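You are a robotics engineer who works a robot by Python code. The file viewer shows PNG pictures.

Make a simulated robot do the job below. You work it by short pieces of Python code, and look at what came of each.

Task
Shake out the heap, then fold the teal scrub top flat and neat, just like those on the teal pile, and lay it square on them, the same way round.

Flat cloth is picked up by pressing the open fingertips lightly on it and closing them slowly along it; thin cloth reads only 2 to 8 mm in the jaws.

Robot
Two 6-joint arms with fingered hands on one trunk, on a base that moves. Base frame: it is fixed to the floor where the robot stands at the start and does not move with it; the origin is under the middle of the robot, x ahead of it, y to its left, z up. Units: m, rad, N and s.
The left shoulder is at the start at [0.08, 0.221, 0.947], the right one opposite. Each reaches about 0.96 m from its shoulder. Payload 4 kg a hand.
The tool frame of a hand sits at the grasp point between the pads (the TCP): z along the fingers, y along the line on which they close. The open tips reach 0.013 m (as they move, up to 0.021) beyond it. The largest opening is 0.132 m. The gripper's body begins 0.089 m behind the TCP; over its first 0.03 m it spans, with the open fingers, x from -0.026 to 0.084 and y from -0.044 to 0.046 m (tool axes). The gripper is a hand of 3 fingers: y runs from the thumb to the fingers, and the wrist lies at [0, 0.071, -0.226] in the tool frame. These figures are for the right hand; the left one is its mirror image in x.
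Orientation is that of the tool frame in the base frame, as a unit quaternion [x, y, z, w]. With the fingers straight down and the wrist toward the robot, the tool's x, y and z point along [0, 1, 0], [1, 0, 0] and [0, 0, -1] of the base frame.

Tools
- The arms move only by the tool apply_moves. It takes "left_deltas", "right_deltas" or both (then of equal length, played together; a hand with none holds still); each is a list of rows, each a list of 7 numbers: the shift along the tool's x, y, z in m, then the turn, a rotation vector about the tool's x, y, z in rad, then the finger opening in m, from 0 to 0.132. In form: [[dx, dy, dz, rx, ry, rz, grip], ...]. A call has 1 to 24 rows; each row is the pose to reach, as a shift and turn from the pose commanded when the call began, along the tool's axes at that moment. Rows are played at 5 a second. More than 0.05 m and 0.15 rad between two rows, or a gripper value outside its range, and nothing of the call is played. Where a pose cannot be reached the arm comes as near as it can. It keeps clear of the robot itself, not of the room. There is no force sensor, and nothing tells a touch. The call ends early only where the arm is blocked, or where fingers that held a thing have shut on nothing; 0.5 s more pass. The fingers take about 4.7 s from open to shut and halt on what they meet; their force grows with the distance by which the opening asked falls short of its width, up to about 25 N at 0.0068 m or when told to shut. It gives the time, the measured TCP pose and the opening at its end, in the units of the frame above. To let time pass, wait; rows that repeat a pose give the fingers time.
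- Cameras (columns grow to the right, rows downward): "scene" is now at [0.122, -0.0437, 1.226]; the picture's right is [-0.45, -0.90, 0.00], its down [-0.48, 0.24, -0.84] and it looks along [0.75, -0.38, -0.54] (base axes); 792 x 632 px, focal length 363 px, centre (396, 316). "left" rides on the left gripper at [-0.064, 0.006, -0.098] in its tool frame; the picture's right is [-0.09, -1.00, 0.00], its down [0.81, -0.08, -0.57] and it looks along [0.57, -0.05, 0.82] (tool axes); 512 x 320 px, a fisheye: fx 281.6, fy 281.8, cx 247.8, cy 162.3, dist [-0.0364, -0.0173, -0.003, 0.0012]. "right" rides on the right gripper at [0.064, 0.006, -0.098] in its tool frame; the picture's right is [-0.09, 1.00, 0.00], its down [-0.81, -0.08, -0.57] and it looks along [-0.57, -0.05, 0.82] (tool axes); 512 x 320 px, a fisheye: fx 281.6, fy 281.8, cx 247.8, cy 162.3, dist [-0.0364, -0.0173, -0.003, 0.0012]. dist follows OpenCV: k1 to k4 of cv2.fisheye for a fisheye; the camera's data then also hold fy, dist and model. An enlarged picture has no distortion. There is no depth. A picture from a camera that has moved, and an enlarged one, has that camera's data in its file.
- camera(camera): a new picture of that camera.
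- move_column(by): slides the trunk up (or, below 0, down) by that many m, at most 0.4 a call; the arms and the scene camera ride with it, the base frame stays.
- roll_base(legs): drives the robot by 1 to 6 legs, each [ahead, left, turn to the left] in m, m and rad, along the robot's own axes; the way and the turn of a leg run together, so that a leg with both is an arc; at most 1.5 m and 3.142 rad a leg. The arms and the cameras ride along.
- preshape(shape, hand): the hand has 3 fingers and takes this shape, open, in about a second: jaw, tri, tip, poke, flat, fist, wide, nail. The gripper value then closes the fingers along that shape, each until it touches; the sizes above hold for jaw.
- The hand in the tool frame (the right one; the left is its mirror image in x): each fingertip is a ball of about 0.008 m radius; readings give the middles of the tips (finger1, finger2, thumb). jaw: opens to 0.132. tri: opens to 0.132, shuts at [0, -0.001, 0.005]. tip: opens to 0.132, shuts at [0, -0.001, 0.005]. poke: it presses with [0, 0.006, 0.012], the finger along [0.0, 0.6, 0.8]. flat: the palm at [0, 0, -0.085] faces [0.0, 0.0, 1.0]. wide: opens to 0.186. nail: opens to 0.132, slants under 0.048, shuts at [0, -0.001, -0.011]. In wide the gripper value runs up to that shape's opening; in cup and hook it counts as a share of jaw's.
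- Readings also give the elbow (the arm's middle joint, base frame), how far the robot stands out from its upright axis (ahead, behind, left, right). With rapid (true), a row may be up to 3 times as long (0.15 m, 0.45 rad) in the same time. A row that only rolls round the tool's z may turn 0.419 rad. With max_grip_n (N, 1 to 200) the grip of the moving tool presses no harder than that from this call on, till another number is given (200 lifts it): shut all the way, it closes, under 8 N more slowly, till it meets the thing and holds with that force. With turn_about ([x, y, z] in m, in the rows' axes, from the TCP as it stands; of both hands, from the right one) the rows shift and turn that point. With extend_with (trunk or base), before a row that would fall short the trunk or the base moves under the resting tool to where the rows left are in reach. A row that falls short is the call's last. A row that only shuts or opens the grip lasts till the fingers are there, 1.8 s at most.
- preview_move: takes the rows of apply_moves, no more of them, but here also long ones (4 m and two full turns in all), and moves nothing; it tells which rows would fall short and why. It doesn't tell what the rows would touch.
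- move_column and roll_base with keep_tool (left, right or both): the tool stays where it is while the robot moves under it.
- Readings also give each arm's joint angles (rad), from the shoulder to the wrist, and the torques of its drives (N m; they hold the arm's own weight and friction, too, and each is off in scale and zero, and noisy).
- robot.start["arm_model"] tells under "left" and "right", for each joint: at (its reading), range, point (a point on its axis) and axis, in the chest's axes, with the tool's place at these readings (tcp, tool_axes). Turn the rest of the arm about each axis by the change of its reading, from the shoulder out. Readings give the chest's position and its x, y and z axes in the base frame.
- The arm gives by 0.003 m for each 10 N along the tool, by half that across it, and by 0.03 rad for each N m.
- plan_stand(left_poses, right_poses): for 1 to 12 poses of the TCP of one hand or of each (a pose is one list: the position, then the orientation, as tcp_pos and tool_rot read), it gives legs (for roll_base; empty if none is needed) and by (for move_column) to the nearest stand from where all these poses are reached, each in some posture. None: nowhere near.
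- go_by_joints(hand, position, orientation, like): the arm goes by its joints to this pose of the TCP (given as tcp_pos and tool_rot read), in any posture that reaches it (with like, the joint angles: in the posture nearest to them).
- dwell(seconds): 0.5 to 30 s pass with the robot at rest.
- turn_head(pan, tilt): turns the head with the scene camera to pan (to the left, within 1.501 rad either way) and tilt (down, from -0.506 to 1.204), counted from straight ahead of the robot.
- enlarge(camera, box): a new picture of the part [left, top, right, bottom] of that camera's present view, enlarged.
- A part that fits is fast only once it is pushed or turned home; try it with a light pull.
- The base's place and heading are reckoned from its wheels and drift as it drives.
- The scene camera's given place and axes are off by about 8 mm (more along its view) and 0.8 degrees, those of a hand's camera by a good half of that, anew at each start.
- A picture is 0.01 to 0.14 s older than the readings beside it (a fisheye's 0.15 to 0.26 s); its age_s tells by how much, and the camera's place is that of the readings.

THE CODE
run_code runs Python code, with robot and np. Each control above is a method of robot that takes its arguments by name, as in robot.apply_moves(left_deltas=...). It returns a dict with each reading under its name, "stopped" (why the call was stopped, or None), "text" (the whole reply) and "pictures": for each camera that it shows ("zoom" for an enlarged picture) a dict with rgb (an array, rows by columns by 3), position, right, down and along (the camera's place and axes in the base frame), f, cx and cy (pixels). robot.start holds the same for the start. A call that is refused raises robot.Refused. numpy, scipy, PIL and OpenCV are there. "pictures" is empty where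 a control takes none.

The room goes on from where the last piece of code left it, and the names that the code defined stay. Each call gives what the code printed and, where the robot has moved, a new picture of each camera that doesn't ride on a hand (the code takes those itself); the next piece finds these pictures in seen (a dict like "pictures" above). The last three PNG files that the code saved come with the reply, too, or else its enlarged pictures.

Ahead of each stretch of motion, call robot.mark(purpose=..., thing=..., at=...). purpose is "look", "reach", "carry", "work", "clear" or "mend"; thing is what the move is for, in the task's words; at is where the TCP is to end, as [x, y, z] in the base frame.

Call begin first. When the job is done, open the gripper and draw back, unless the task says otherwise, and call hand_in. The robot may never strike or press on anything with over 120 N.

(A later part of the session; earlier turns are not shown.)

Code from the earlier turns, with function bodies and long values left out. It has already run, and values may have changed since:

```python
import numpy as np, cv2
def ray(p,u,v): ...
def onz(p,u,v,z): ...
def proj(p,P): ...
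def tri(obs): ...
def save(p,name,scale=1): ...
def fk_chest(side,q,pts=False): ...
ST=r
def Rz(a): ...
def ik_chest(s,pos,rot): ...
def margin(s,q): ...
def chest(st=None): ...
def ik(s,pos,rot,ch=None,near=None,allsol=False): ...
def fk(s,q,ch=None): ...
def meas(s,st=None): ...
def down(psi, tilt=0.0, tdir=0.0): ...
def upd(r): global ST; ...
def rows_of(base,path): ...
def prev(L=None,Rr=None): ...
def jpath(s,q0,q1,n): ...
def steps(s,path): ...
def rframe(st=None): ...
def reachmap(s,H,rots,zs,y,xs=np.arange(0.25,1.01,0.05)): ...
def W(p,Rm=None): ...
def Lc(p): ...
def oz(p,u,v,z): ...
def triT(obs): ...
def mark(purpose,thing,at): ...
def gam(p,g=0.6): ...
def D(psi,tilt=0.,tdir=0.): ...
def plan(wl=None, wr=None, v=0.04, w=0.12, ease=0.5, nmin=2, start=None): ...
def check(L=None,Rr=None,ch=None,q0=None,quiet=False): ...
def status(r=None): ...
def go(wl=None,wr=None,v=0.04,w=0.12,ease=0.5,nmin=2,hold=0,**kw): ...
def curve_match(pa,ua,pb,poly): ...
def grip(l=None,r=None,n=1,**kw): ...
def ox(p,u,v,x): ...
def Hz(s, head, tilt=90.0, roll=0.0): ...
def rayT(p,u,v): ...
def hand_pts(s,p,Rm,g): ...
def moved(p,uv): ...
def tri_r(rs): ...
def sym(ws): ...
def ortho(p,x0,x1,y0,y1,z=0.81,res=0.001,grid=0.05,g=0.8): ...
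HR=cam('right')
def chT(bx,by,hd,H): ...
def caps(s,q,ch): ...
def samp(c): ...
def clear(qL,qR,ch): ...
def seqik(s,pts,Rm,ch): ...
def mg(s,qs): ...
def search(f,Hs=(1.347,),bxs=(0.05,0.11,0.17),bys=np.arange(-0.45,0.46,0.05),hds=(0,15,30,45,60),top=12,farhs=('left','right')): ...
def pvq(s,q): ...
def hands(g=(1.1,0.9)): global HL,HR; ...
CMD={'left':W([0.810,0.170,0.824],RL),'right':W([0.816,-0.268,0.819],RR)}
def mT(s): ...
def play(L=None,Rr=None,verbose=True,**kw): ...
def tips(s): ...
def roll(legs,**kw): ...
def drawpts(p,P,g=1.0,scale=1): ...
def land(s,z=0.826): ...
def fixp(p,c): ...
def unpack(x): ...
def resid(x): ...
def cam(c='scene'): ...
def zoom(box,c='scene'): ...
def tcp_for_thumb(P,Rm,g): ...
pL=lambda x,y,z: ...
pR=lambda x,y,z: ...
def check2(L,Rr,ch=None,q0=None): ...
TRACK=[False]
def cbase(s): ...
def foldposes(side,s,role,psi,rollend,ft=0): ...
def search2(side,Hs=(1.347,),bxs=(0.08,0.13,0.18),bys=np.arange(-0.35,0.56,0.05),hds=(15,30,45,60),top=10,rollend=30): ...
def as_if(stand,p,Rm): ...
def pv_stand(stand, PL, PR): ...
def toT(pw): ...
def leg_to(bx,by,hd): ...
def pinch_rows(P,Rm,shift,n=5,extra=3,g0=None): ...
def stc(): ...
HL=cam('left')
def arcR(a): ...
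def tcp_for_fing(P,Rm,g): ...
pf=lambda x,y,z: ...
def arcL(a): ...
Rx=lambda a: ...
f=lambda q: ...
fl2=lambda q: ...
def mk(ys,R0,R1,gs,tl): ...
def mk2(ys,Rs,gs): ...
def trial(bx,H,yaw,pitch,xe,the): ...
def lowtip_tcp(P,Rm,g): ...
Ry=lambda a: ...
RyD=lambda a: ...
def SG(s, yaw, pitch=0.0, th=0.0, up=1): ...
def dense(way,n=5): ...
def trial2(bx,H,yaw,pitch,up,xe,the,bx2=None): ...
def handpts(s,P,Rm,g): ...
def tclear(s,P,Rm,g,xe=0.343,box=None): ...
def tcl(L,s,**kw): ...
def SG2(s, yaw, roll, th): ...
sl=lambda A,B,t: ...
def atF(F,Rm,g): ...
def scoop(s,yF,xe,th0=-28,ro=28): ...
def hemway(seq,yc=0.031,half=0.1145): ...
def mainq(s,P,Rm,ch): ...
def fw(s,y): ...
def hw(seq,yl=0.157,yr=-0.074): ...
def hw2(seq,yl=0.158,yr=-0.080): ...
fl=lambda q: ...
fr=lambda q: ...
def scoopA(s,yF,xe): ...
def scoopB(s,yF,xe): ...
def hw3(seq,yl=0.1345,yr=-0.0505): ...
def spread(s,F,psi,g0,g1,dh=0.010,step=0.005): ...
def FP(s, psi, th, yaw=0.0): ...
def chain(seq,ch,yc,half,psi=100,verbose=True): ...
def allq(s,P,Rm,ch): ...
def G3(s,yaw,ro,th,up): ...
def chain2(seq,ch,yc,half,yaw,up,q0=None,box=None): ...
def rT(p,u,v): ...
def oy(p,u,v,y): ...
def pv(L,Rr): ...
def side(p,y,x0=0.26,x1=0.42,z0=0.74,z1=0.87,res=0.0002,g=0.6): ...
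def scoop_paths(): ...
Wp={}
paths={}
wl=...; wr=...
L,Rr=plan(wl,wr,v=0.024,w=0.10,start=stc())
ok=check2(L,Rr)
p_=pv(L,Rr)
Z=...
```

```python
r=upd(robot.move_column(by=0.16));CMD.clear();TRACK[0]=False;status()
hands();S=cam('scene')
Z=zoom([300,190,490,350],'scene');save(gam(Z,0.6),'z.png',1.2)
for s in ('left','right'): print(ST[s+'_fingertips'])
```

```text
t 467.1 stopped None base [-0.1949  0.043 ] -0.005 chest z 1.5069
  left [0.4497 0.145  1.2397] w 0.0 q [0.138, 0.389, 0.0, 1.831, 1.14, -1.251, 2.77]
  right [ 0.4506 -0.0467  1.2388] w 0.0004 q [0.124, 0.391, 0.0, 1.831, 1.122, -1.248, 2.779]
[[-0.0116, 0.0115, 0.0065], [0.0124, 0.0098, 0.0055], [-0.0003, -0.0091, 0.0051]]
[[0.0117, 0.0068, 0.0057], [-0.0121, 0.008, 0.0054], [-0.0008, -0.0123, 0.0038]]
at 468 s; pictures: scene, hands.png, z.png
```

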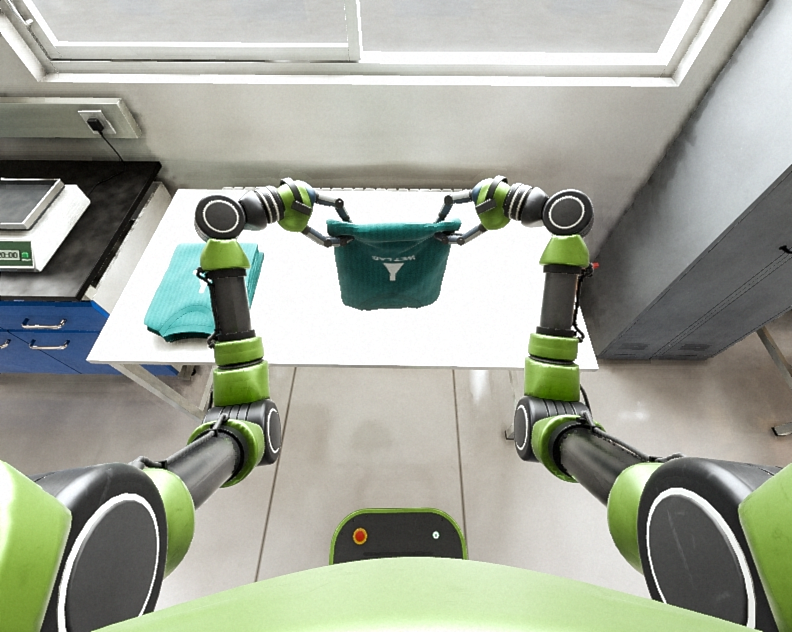

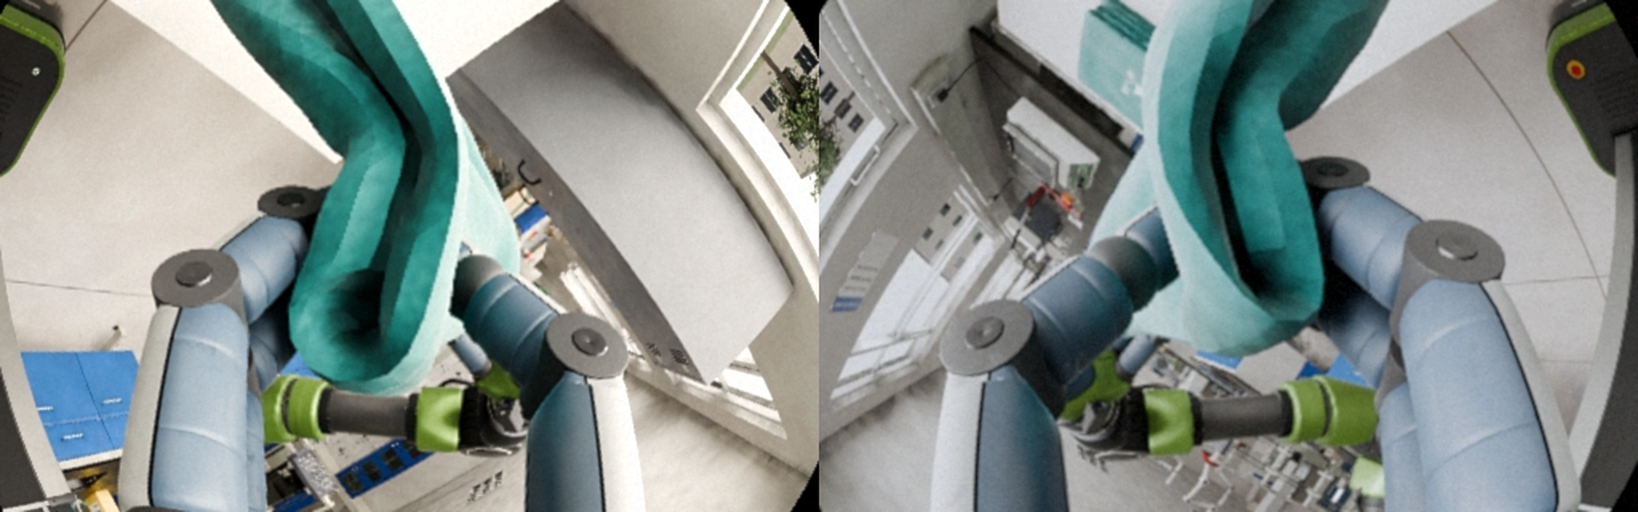

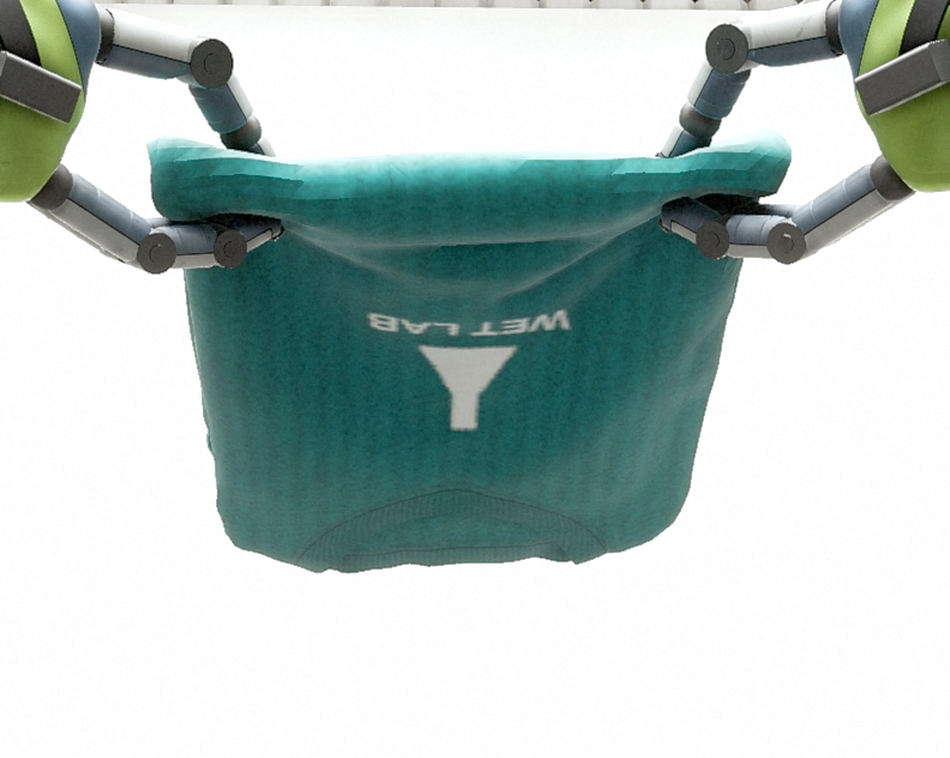

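```python
def zpx(u,v,box=(300,190,490,350),w=950): 
    k=(box[2]-box[0])/w;return box[0]+u*k,box[1]+v*k
for nm,(u,v),z in (('tipL',(335,572),0.925),('tipR',(578,563),0.925),('back collar',(455,566),0.945),('cornerL',(228,540),0.965),('cornerR',(680,520),0.965),('neckline',(460,490),1.035),('logo text',(465,328),1.135)):
    print(nm,[np.round(oz(S,*zpx(u,v),zz),3) for zz in (z-0.01,z,z+0.01)])
def feas(bx,H,seq,yc=0.64):
    ch=chT(bx,yc,0,H);ms=[];tr=[];q=None
    for x,z,th,ro in seq:
        a=mainq('left',np.array([x,yc+0.096,z]),SG2('left',50,ro,th),ch);b=mainq('right',np.array([x,yc-0.096,z]),SG2('right',50,ro,th),ch)
        if a is None or b is None: ms.append(-1);tr.append(-1);continue
        ms.append(round(min(margin('left',a),margin('right',b)),2));tr.append(round(clear(a,b,ch)[1],3))
    return ms,tr
seq=[(0.385,1.22,40,22),(0.39,1.17,45,22),(0.50,1.13,52,22),(0.62,1.01,70,20),(0.745,0.91,90,16)]
for H in (1.40,1.45,1.507):
    for bx in (-0.08,-0.04,0.0,0.04,0.08,0.12):
        print(H,bx,*[[float(v) for v in a] for a in feas(bx,H,seq)])
```

```text
tipL [array([0.494, 0.129, 0.915]), array([0.487, 0.128, 0.925]), array([0.48 , 0.127, 0.935])]
tipR [array([ 0.498, -0.009,  0.915]), array([ 0.491, -0.009,  0.925]), array([ 0.484, -0.008,  0.935])]
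back collar [array([0.483, 0.06 , 0.935]), array([0.476, 0.06 , 0.945]), array([0.469, 0.06 , 0.955])]
cornerL [array([0.488, 0.184, 0.955]), array([0.48 , 0.182, 0.965]), array([0.473, 0.181, 0.975])]
cornerR [array([ 0.498, -0.064,  0.955]), array([ 0.491, -0.062,  0.965]), array([ 0.483, -0.061,  0.975])]
neckline [array([0.467, 0.056, 1.025]), array([0.459, 0.056, 1.035]), array([0.451, 0.056, 1.045])]
logo text [array([0.485, 0.053, 1.125]), array([0.476, 0.053, 1.135]), array([0.467, 0.053, 1.145])]
1.4 -0.08 [0.02, 0.09, 0.14, 0.27, -1.0] [0.041, 0.031, 0.05, 0.077, -1.0]
1.4 -0.04 [-1.0, 0.03, 0.11, 0.21, -1.0] [-1.0, 0.02, 0.043, 0.065, -1.0]
1.4 0.0 [-1.0, -1.0, 0.09, 0.16, -1.0] [-1.0, -1.0, 0.038, 0.055, -1.0]
1.4 0.04 [-1.0, -1.0, 0.08, 0.12, 0.28] [-1.0, -1.0, 0.023, 0.046, 0.096]
1.4 0.08 [-1.0, -1.0, 0.08, 0.1, 0.15] [-1.0, -1.0, 0.015, 0.039, 0.078]
1.4 0.12 [-1.0, -1.0, -1.0, 0.09, 0.08] [-1.0, -1.0, -1.0, 0.027, 0.063]
1.45 -0.08 [0.11, 0.21, 0.27, 0.41, -1.0] [0.024, 0.019, 0.044, 0.076, -1.0]
1.45 -0.04 [0.01, 0.11, 0.25, 0.34, -1.0] [0.015, 0.01, 0.038, 0.063, -1.0]
1.45 0.0 [-1.0, 0.01, 0.24, 0.29, -1.0] [-1.0, -0.003, 0.024, 0.052, -1.0]
1.45 0.04 [-1.0, -1.0, 0.24, 0.25, -1.0] [-1.0, -1.0, 0.016, 0.043, -1.0]
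1.45 0.08 [-1.0, -1.0, 0.17, 0.23, 0.33] [-1.0, -1.0, 0.006, 0.037, 0.083]
1.45 0.12 [-1.0, -1.0, 0.08, 0.22, 0.23] [-1.0, -1.0, -0.007, 0.022, 0.066]
1.507 -0.08 [0.2, 0.31, 0.43, 0.6, -1.0] [0.014, 0.012, 0.04, 0.079, -1.0]
1.507 -0.04 [0.1, 0.22, 0.41, 0.51, -1.0] [0.003, 0.002, 0.028, 0.064, -1.0]
1.507 0.0 [0.02, 0.13, 0.41, 0.45, -1.0] [-0.012, -0.013, 0.018, 0.052, -1.0]
1.507 0.04 [-1.0, 0.06, 0.38, 0.41, -1.0] [-1.0, -0.034, 0.01, 0.042, -1.0]
1.507 0.08 [-1.0, -1.0, 0.29, 0.39, -1.0] [-1.0, -1.0, -0.0, 0.035, -1.0]
1.507 0.12 [-1.0, -1.0, 0.21, 0.38, 0.46] [-1.0, -1.0, -0.015, 0.02, 0.074]
at 468 s; pictures: none, as the robot has not moved
```

```python
Z1=zoom([0,280,280,500],'scene');save(gam(Z1,0.8),'z.png',1.4)
print(Z1['rgb'].shape)
im=ortho(S,-0.3,1.1,-0.7,1.5,z=0.02,res=0.002,grid=0.1);save(im,'o.png',1.2)
```

```text
(632, 792, 3)
at 468 s; pictures: z.png, o.png
```

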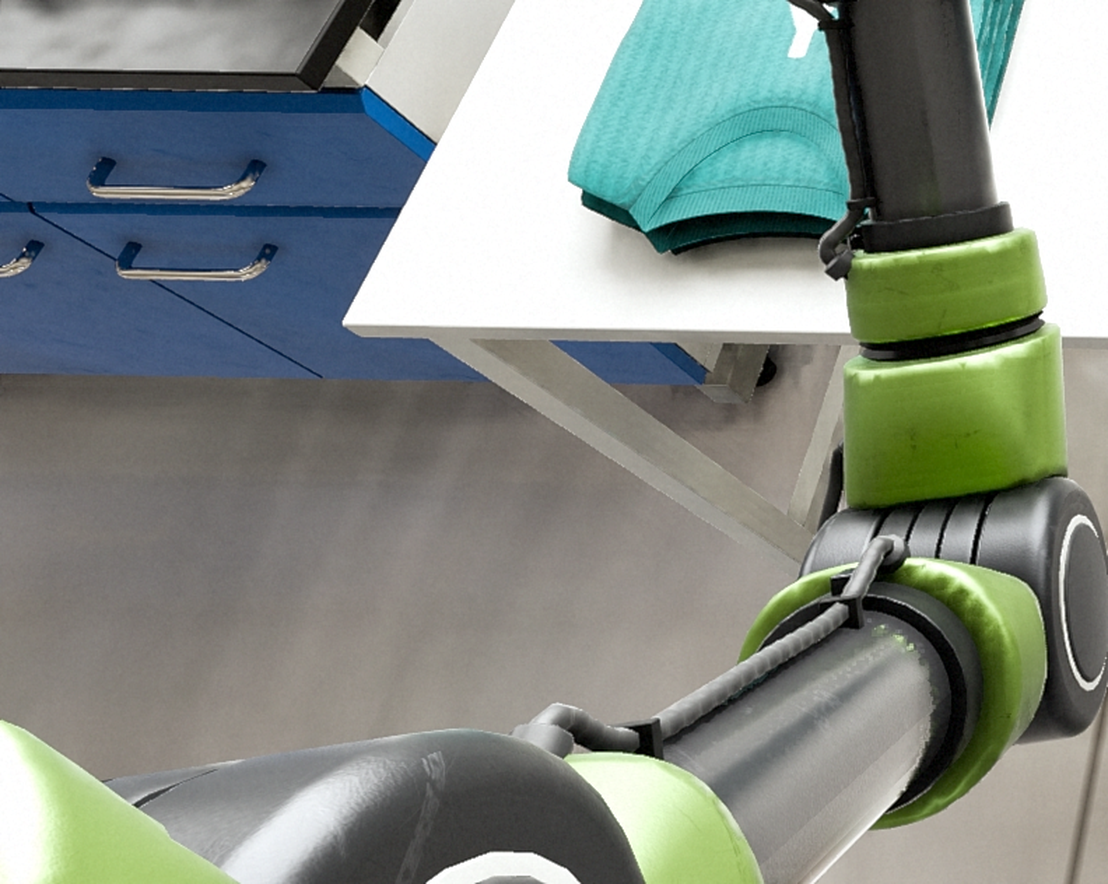

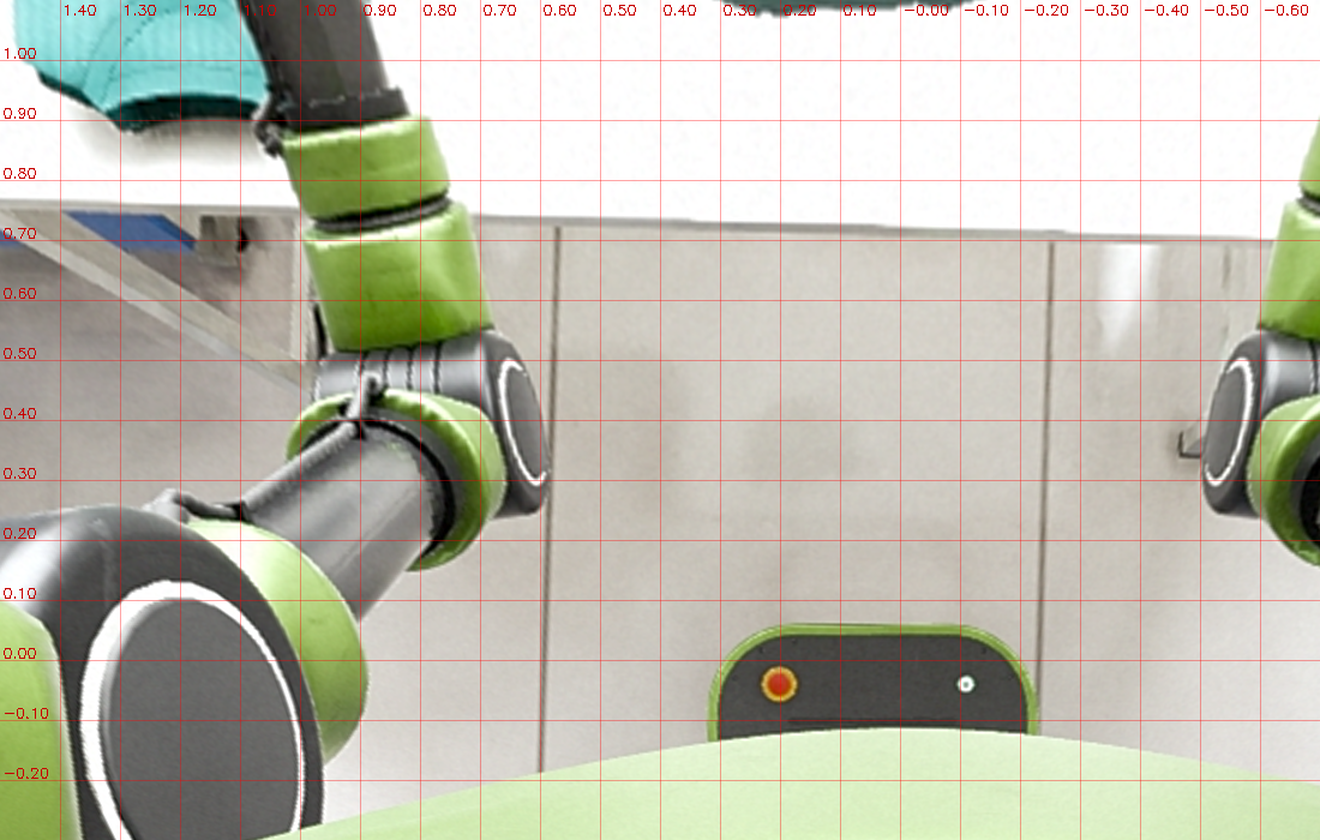

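```python
mark('carry','teal scrub top: to the teal pile',[0.44,0.735,1.23])
roll([leg_to(-0.195,0.625,0)])
S=cam('scene');hands()
Z=zoom([290,190,500,400],'scene');save(gam(Z,0.65),'z.png',1.3)
im=ortho(S,0.3,0.9,0.35,0.95,z=0.86,res=0.0006);save(im,'o.png',0.9)
for s in ('left','right'): print(ST[s+'_fingertips'])
```

```text
t 471.6 stopped None base [-0.1956  0.6407] -0.017 chest z 1.507
  left [0.4528 0.7273 1.2403] w 0.0 q [0.14, 0.389, 0.0, 1.831, 1.14, -1.253, 2.77]
  right [0.4494 0.5353 1.2396] w 0.0004 q [0.124, 0.391, 0.0, 1.831, 1.122, -1.248, 2.779]
[[-0.0116, 0.0115, 0.0065], [0.0124, 0.0098, 0.0055], [-0.0003, -0.0091, 0.0051]]
[[0.0117, 0.0068, 0.0057], [-0.0121, 0.008, 0.0054], [-0.0008, -0.0123, 0.0038]]
at 472 s; pictures: scene, hands.png, z.png, o.png
```

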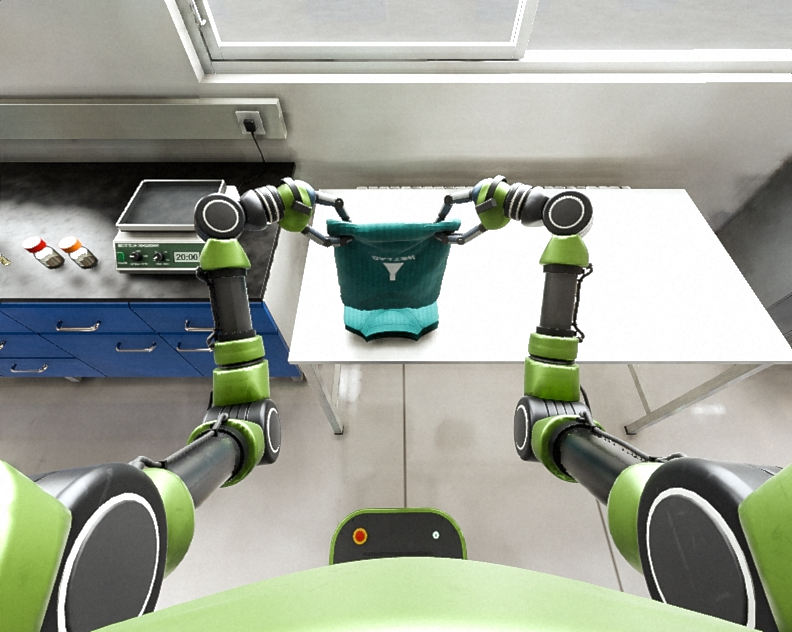

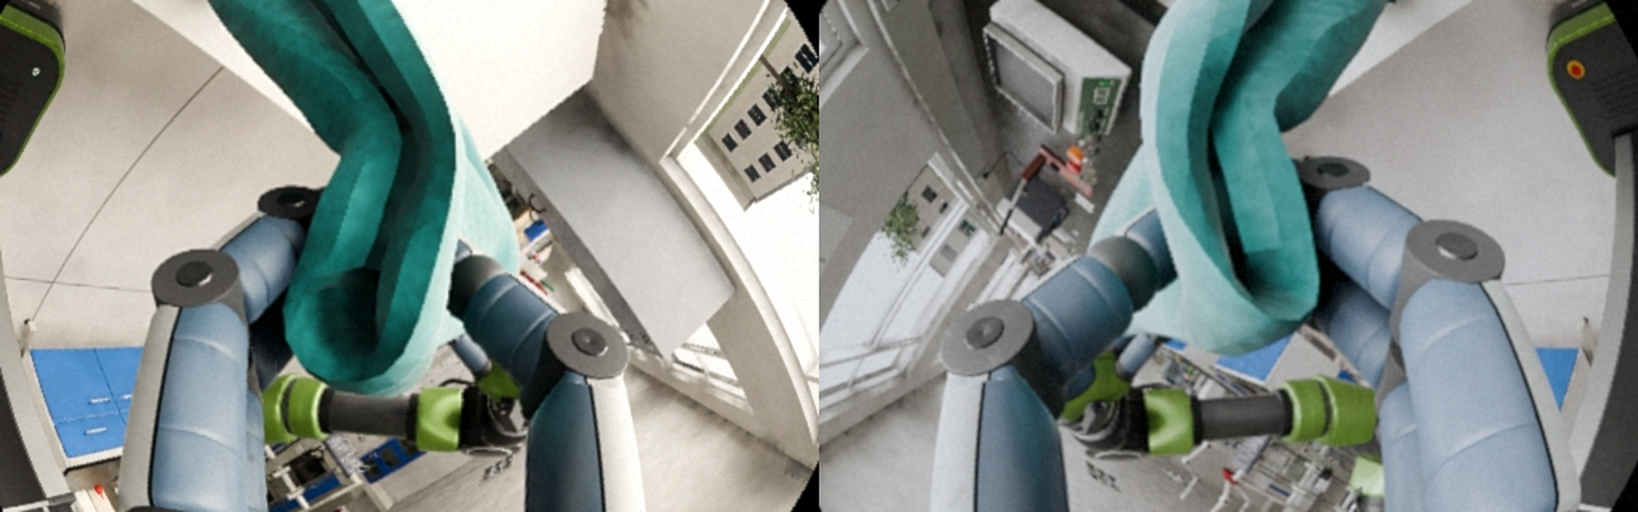

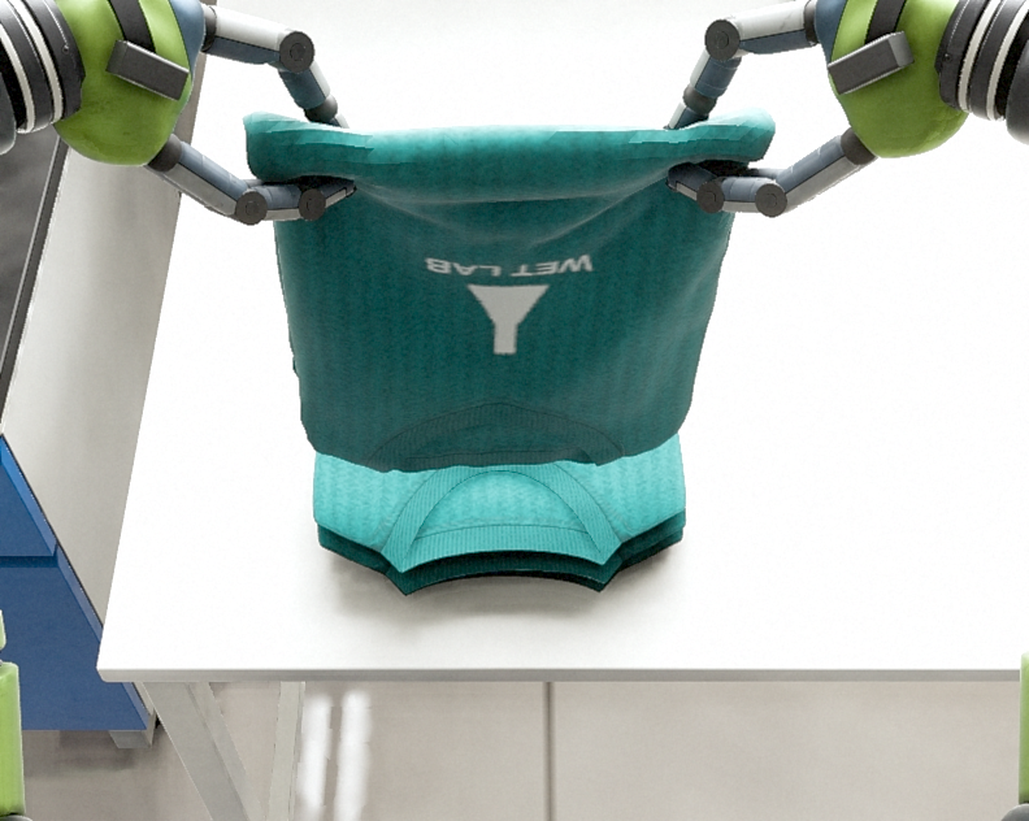

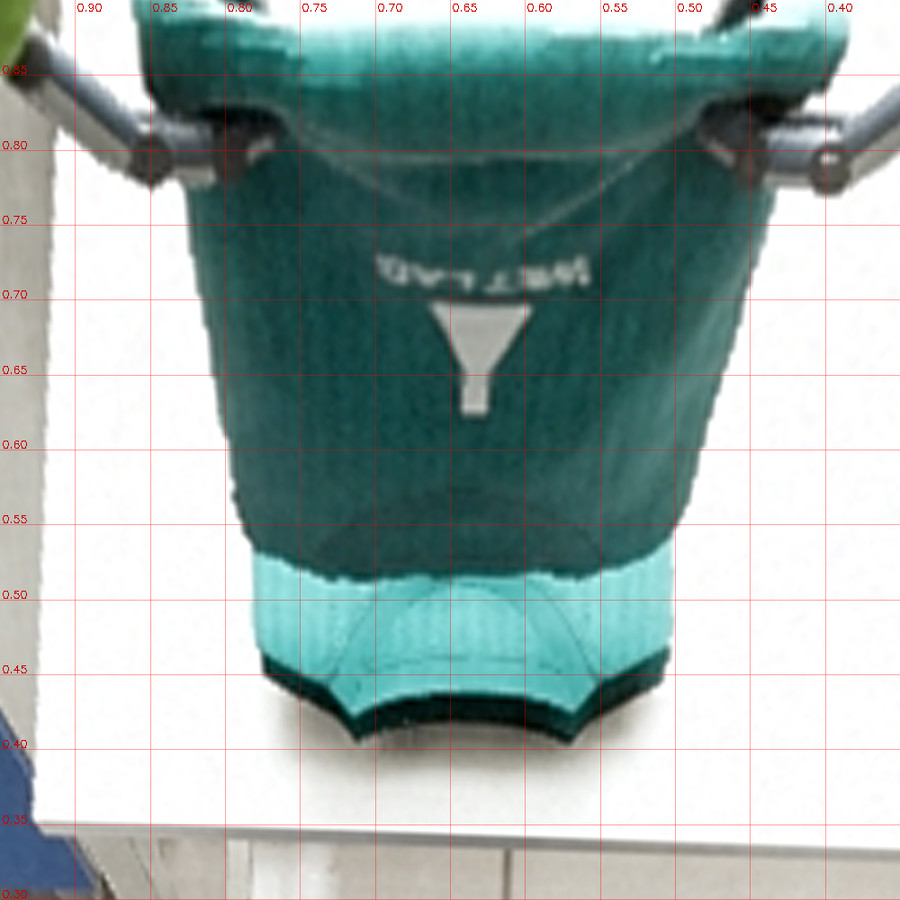

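```python
mark('carry','teal scrub top: lay it on the pile, collar first',[0.745,0.737,0.91])
YL,YR=0.7375,0.5435
wl,wr=hw3([(0.40,1.228,50,22,0.0,0.005),(0.365,1.195,53,22,0.0,0.007)],yl=YL,yr=YR)
L,Rr=plan(wl,wr,v=0.012,w=0.06,ease=0.75,nmin=11)
ok=check2(L,Rr);p_=pv(L,Rr);print(ok,p_,len(L))
def lookp(box=(310,215,480,385),zo=0.865):
    global S,Z
    S=cam('scene');Z=zoom(list(box),'scene');save(gam(Z,0.6),'z.png',1.4)
    im=ortho(Z,0.36,0.66,0.44,0.84,z=zo,res=0.0004,grid=0.02,g=0.6);save(im,'o.png',1.0)
if ok and p_==['every row is in reach']:
    play(L,Rr);lookp()
```

```text
left rows 11 bad [] margin 0.20 maxdq 0.04 elbow z 9.00 q [ 0.18  0.14  0.    2.05  1.14 -1.28  2.79]
right rows 11 bad [] margin 0.19 maxdq 0.03 elbow z 9.00 q [ 0.14  0.18  0.    2.03  1.13 -1.29  2.8 ]
  clearance arms/trunk [0.1346 0.0416]
True ['every row is in reach'] 11
t 474.2 stopped None base [-0.1957  0.6408] -0.017 chest z 1.507
  left [0.3651 0.7364 1.1948] w 0.0 q [0.183, 0.143, 0.0, 2.054, 1.134, -1.288, 2.798]
  right [0.3652 0.5428 1.2015] w 0.0004 q [0.136, 0.175, 0.0, 2.035, 1.129, -1.29, 2.806]
  off left [ 0.0001 -0.0011 -0.0002] low [1.1705 1.1834 1.1882]
  off right [ 0.0002 -0.0007 -0.0005] low [1.1803 1.191  1.1981]
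at 474 s; pictures: scene, z.png, o.png
```

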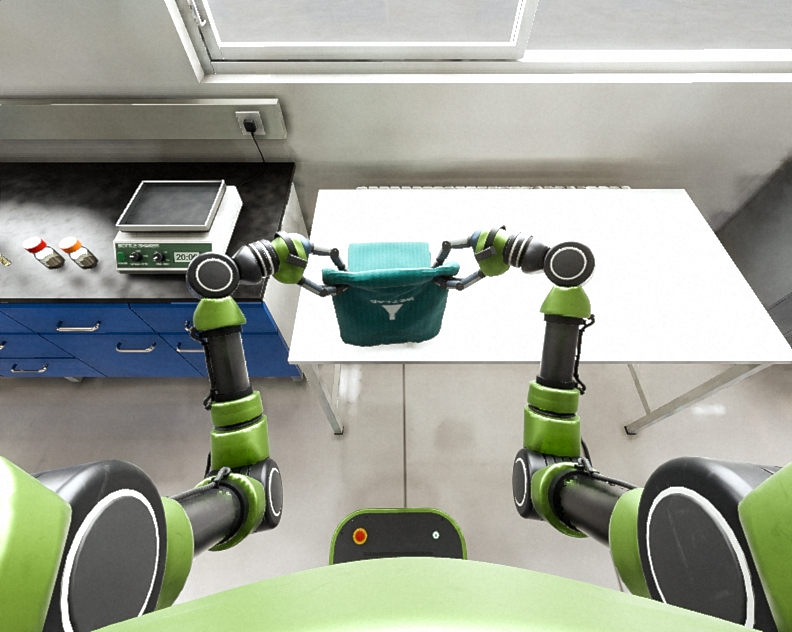

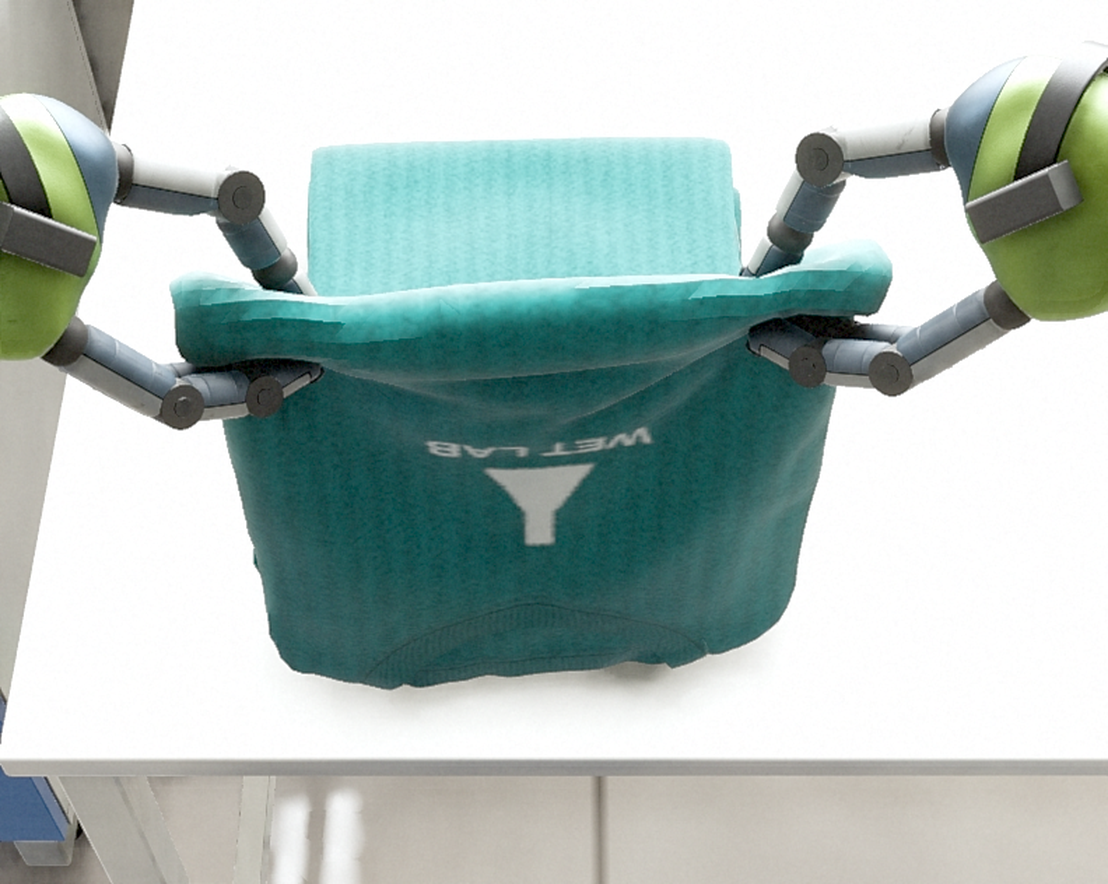

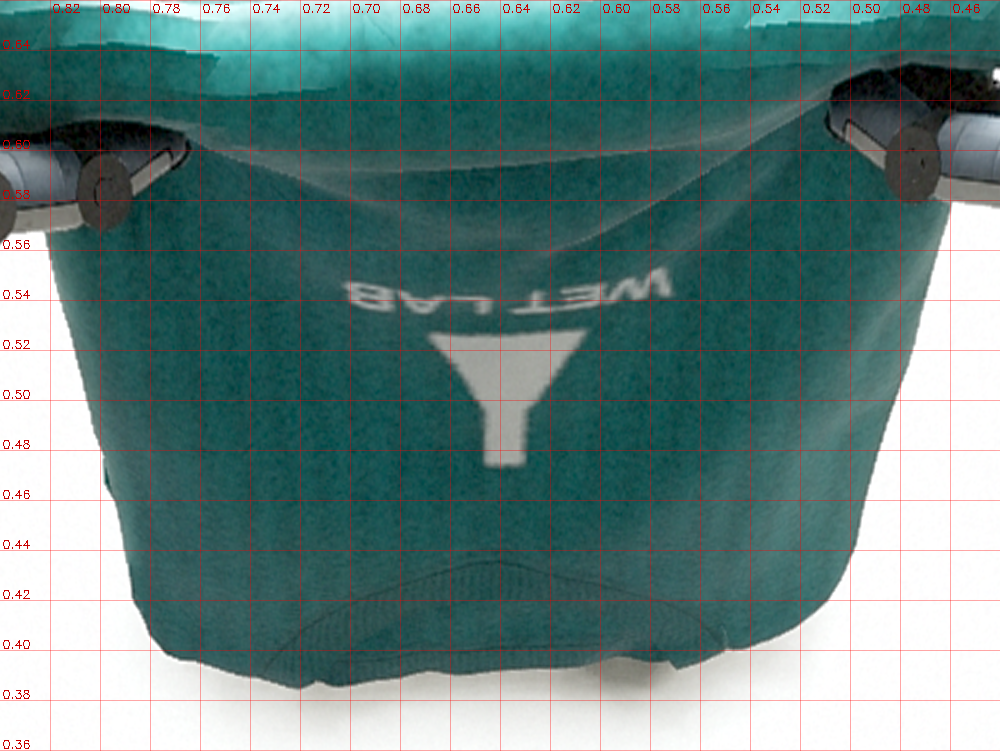

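```python
kx=Z['rgb'].shape;print(kx)
for u,v in ((315,148),(520,141),(728,139)): print(np.round(oz(Z,u/1.4,v/1.4,0.87),3))
Za=zoom([345,320,400,360],'scene');Zb=zoom([390,315,445,355],'scene')
def enh(p):
    a=p['rgb'].astype(float);m=a[...,1]<140;lo,hi=np.percentile(a[m],[1,99.5]);return np.clip((a-lo)/(hi-lo)*255,0,255).astype(np.uint8)
save(np.hstack([enh(Za),enh(Zb)]),'z.png',1.1)
```

```text
(632, 792, 3)
[0.78  0.776 0.87 ]
[0.781 0.643 0.87 ]
[0.778 0.508 0.87 ]
at 475 s; pictures: z.png
```

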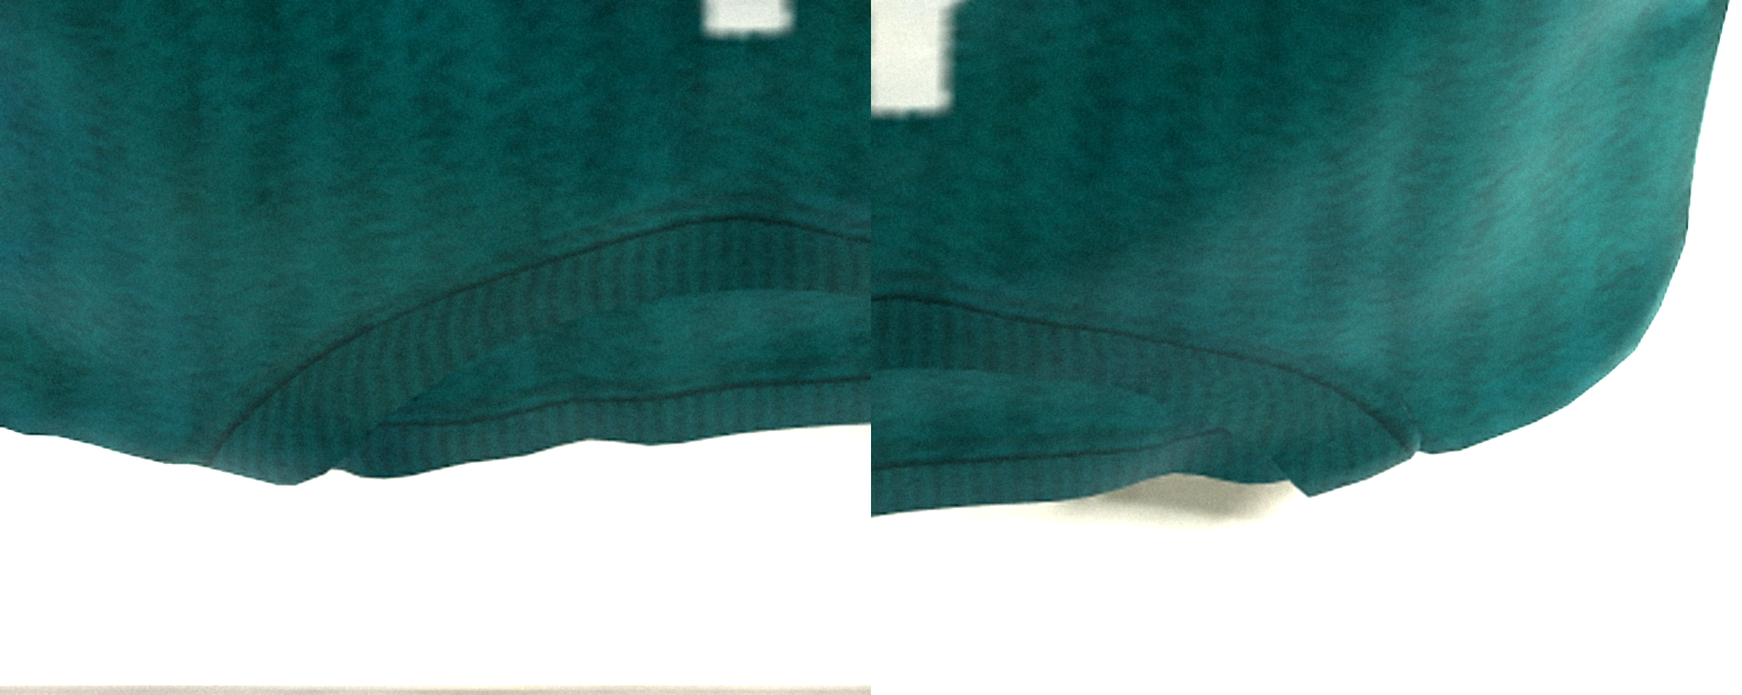

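```python
YL,YR=0.7365,0.5425
wl,wr=hw3([(0.39,1.177,54,22,0.0,0.006),(0.43,1.158,56,22,0.001,0.005)],yl=YL,yr=YR)
L,Rr=plan(wl,wr,v=0.010,w=0.06,ease=0.6,nmin=8)
ok=check2(L,Rr);p_=pv(L,Rr);print(ok,p_,len(L))
if ok and p_==['every row is in reach']:
    play(L,Rr);lookp((325,240,465,360))
```

```text
left rows 9 bad [] margin 0.22 maxdq 0.04 elbow z 9.00 q [ 0.16  0.28  0.    1.76  1.14 -1.22  2.7 ]
right rows 9 bad [] margin 0.21 maxdq 0.04 elbow z 9.00 q [ 0.11  0.31  0.    1.73  1.14 -1.22  2.7 ]
  clearance arms/trunk [0.136 0.042]
True ['every row is in reach'] 9
t 477.3 stopped None base [-0.1957  0.6408] -0.017 chest z 1.507
  left [0.4296 0.7364 1.1587] w 0.0 q [0.157, 0.274, 0.0, 1.777, 1.138, -1.232, 2.702]
  right [0.4302 0.5432 1.1632] w 0.0004 q [0.112, 0.304, 0.0, 1.745, 1.143, -1.227, 2.707]
  off left [-0.0004 -0.0001  0.0007] low [1.1345 1.1479 1.1518]
  off right [-0.0008  0.0007  0.0002] low [1.1419 1.1534 1.1594]
at 478 s; pictures: scene, z.png, o.png
```

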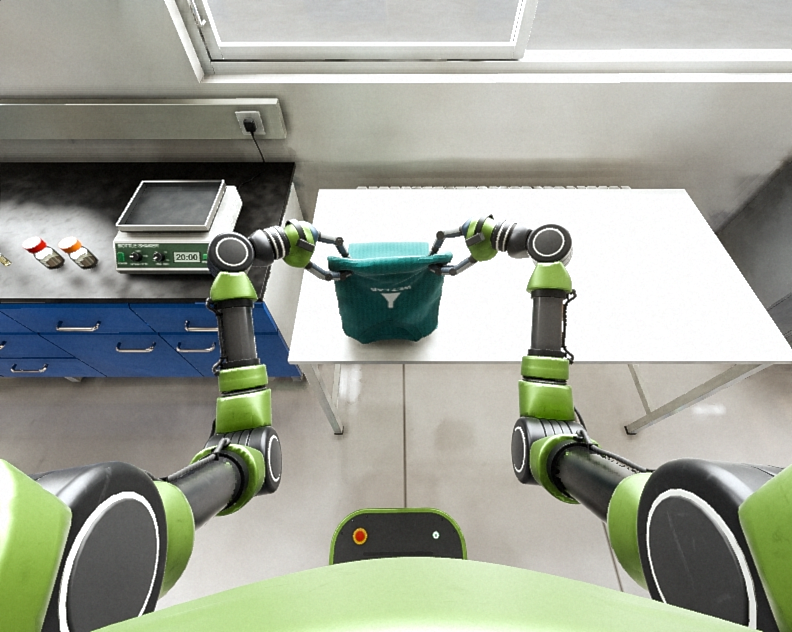

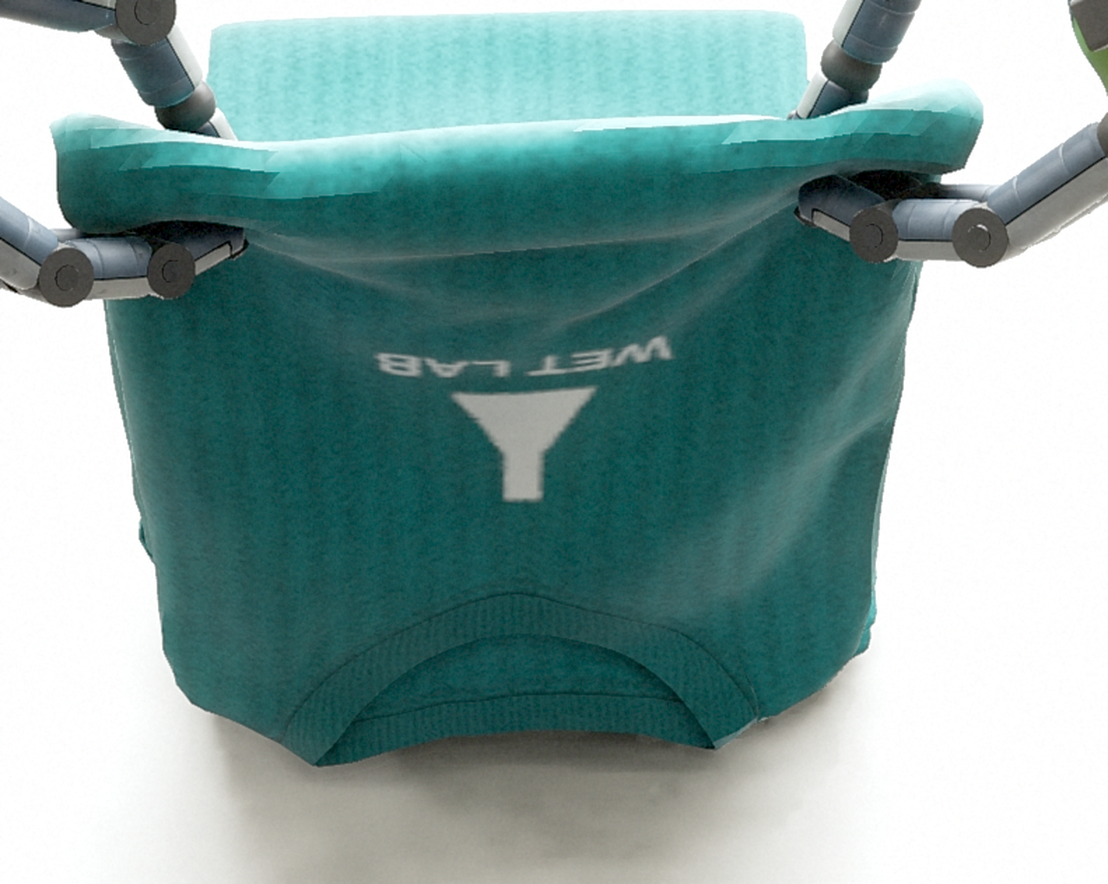

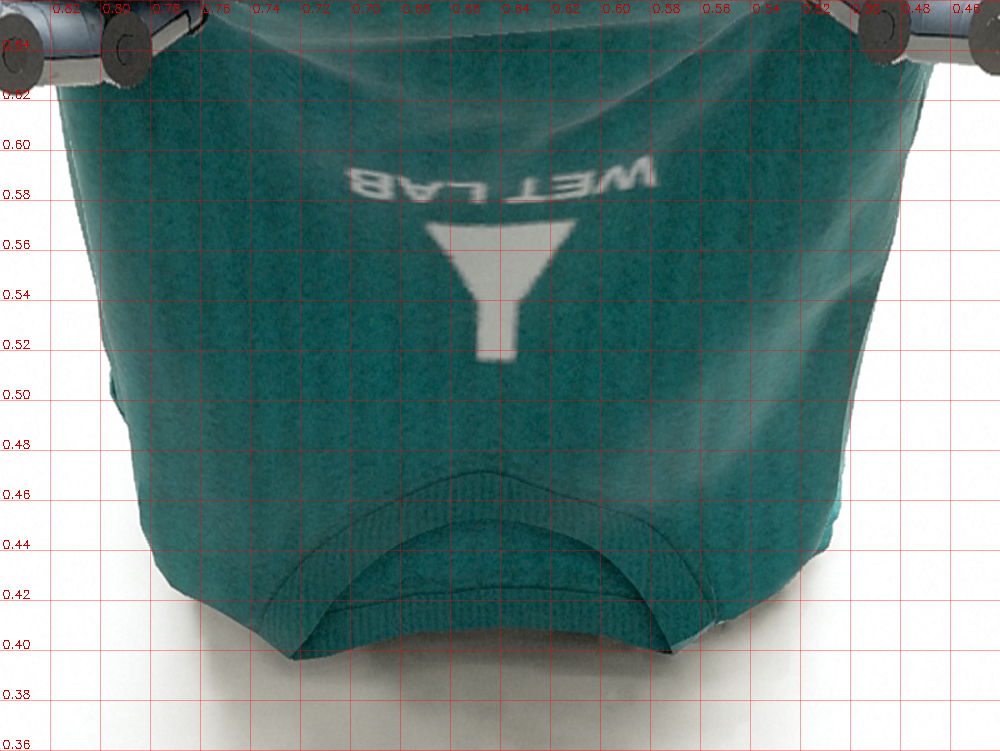

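```python
YL,YR=0.7305,0.5365
wl,wr=hw3([(0.436,1.170,56,22,0.0,0.003),(0.447,1.174,57,22,0.0,0.002)],yl=YL,yr=YR)
L,Rr=plan(wl,wr,v=0.006,w=0.06,ease=0.6,nmin=5)
ok=check2(L,Rr);p_=pv(L,Rr);print(ok,p_,len(L))
if ok and p_==['every row is in reach']:
    play(L,Rr);lookp((325,240,465,360))
```

```text
left rows 5 bad [] margin 0.26 maxdq 0.02 elbow z 9.00 q [ 0.14  0.34  0.    1.72  1.12 -1.23  2.75]
right rows 5 bad [] margin 0.28 maxdq 0.02 elbow z 9.00 q [ 0.12  0.37  0.    1.68  1.14 -1.24  2.73]
  clearance arms/trunk [0.1357 0.0519]
True ['every row is in reach'] 5
t 479.9 stopped None base [-0.1957  0.6408] -0.017 chest z 1.507
  left [0.4472 0.7309 1.1737] w 0.0 q [0.143, 0.337, 0.0, 1.731, 1.121, -1.237, 2.752]
  right [0.4478 0.5363 1.1759] w 0.0004 q [0.119, 0.37, 0.0, 1.693, 1.127, -1.255, 2.738]
  off left [ 0.0002  0.0004 -0.0003] low [1.1494 1.1633 1.1666]
  off right [ 0.0008 -0.0002 -0.0001] low [1.1545 1.1663 1.1718]
at 480 s; pictures: scene, z.png, o.png
```

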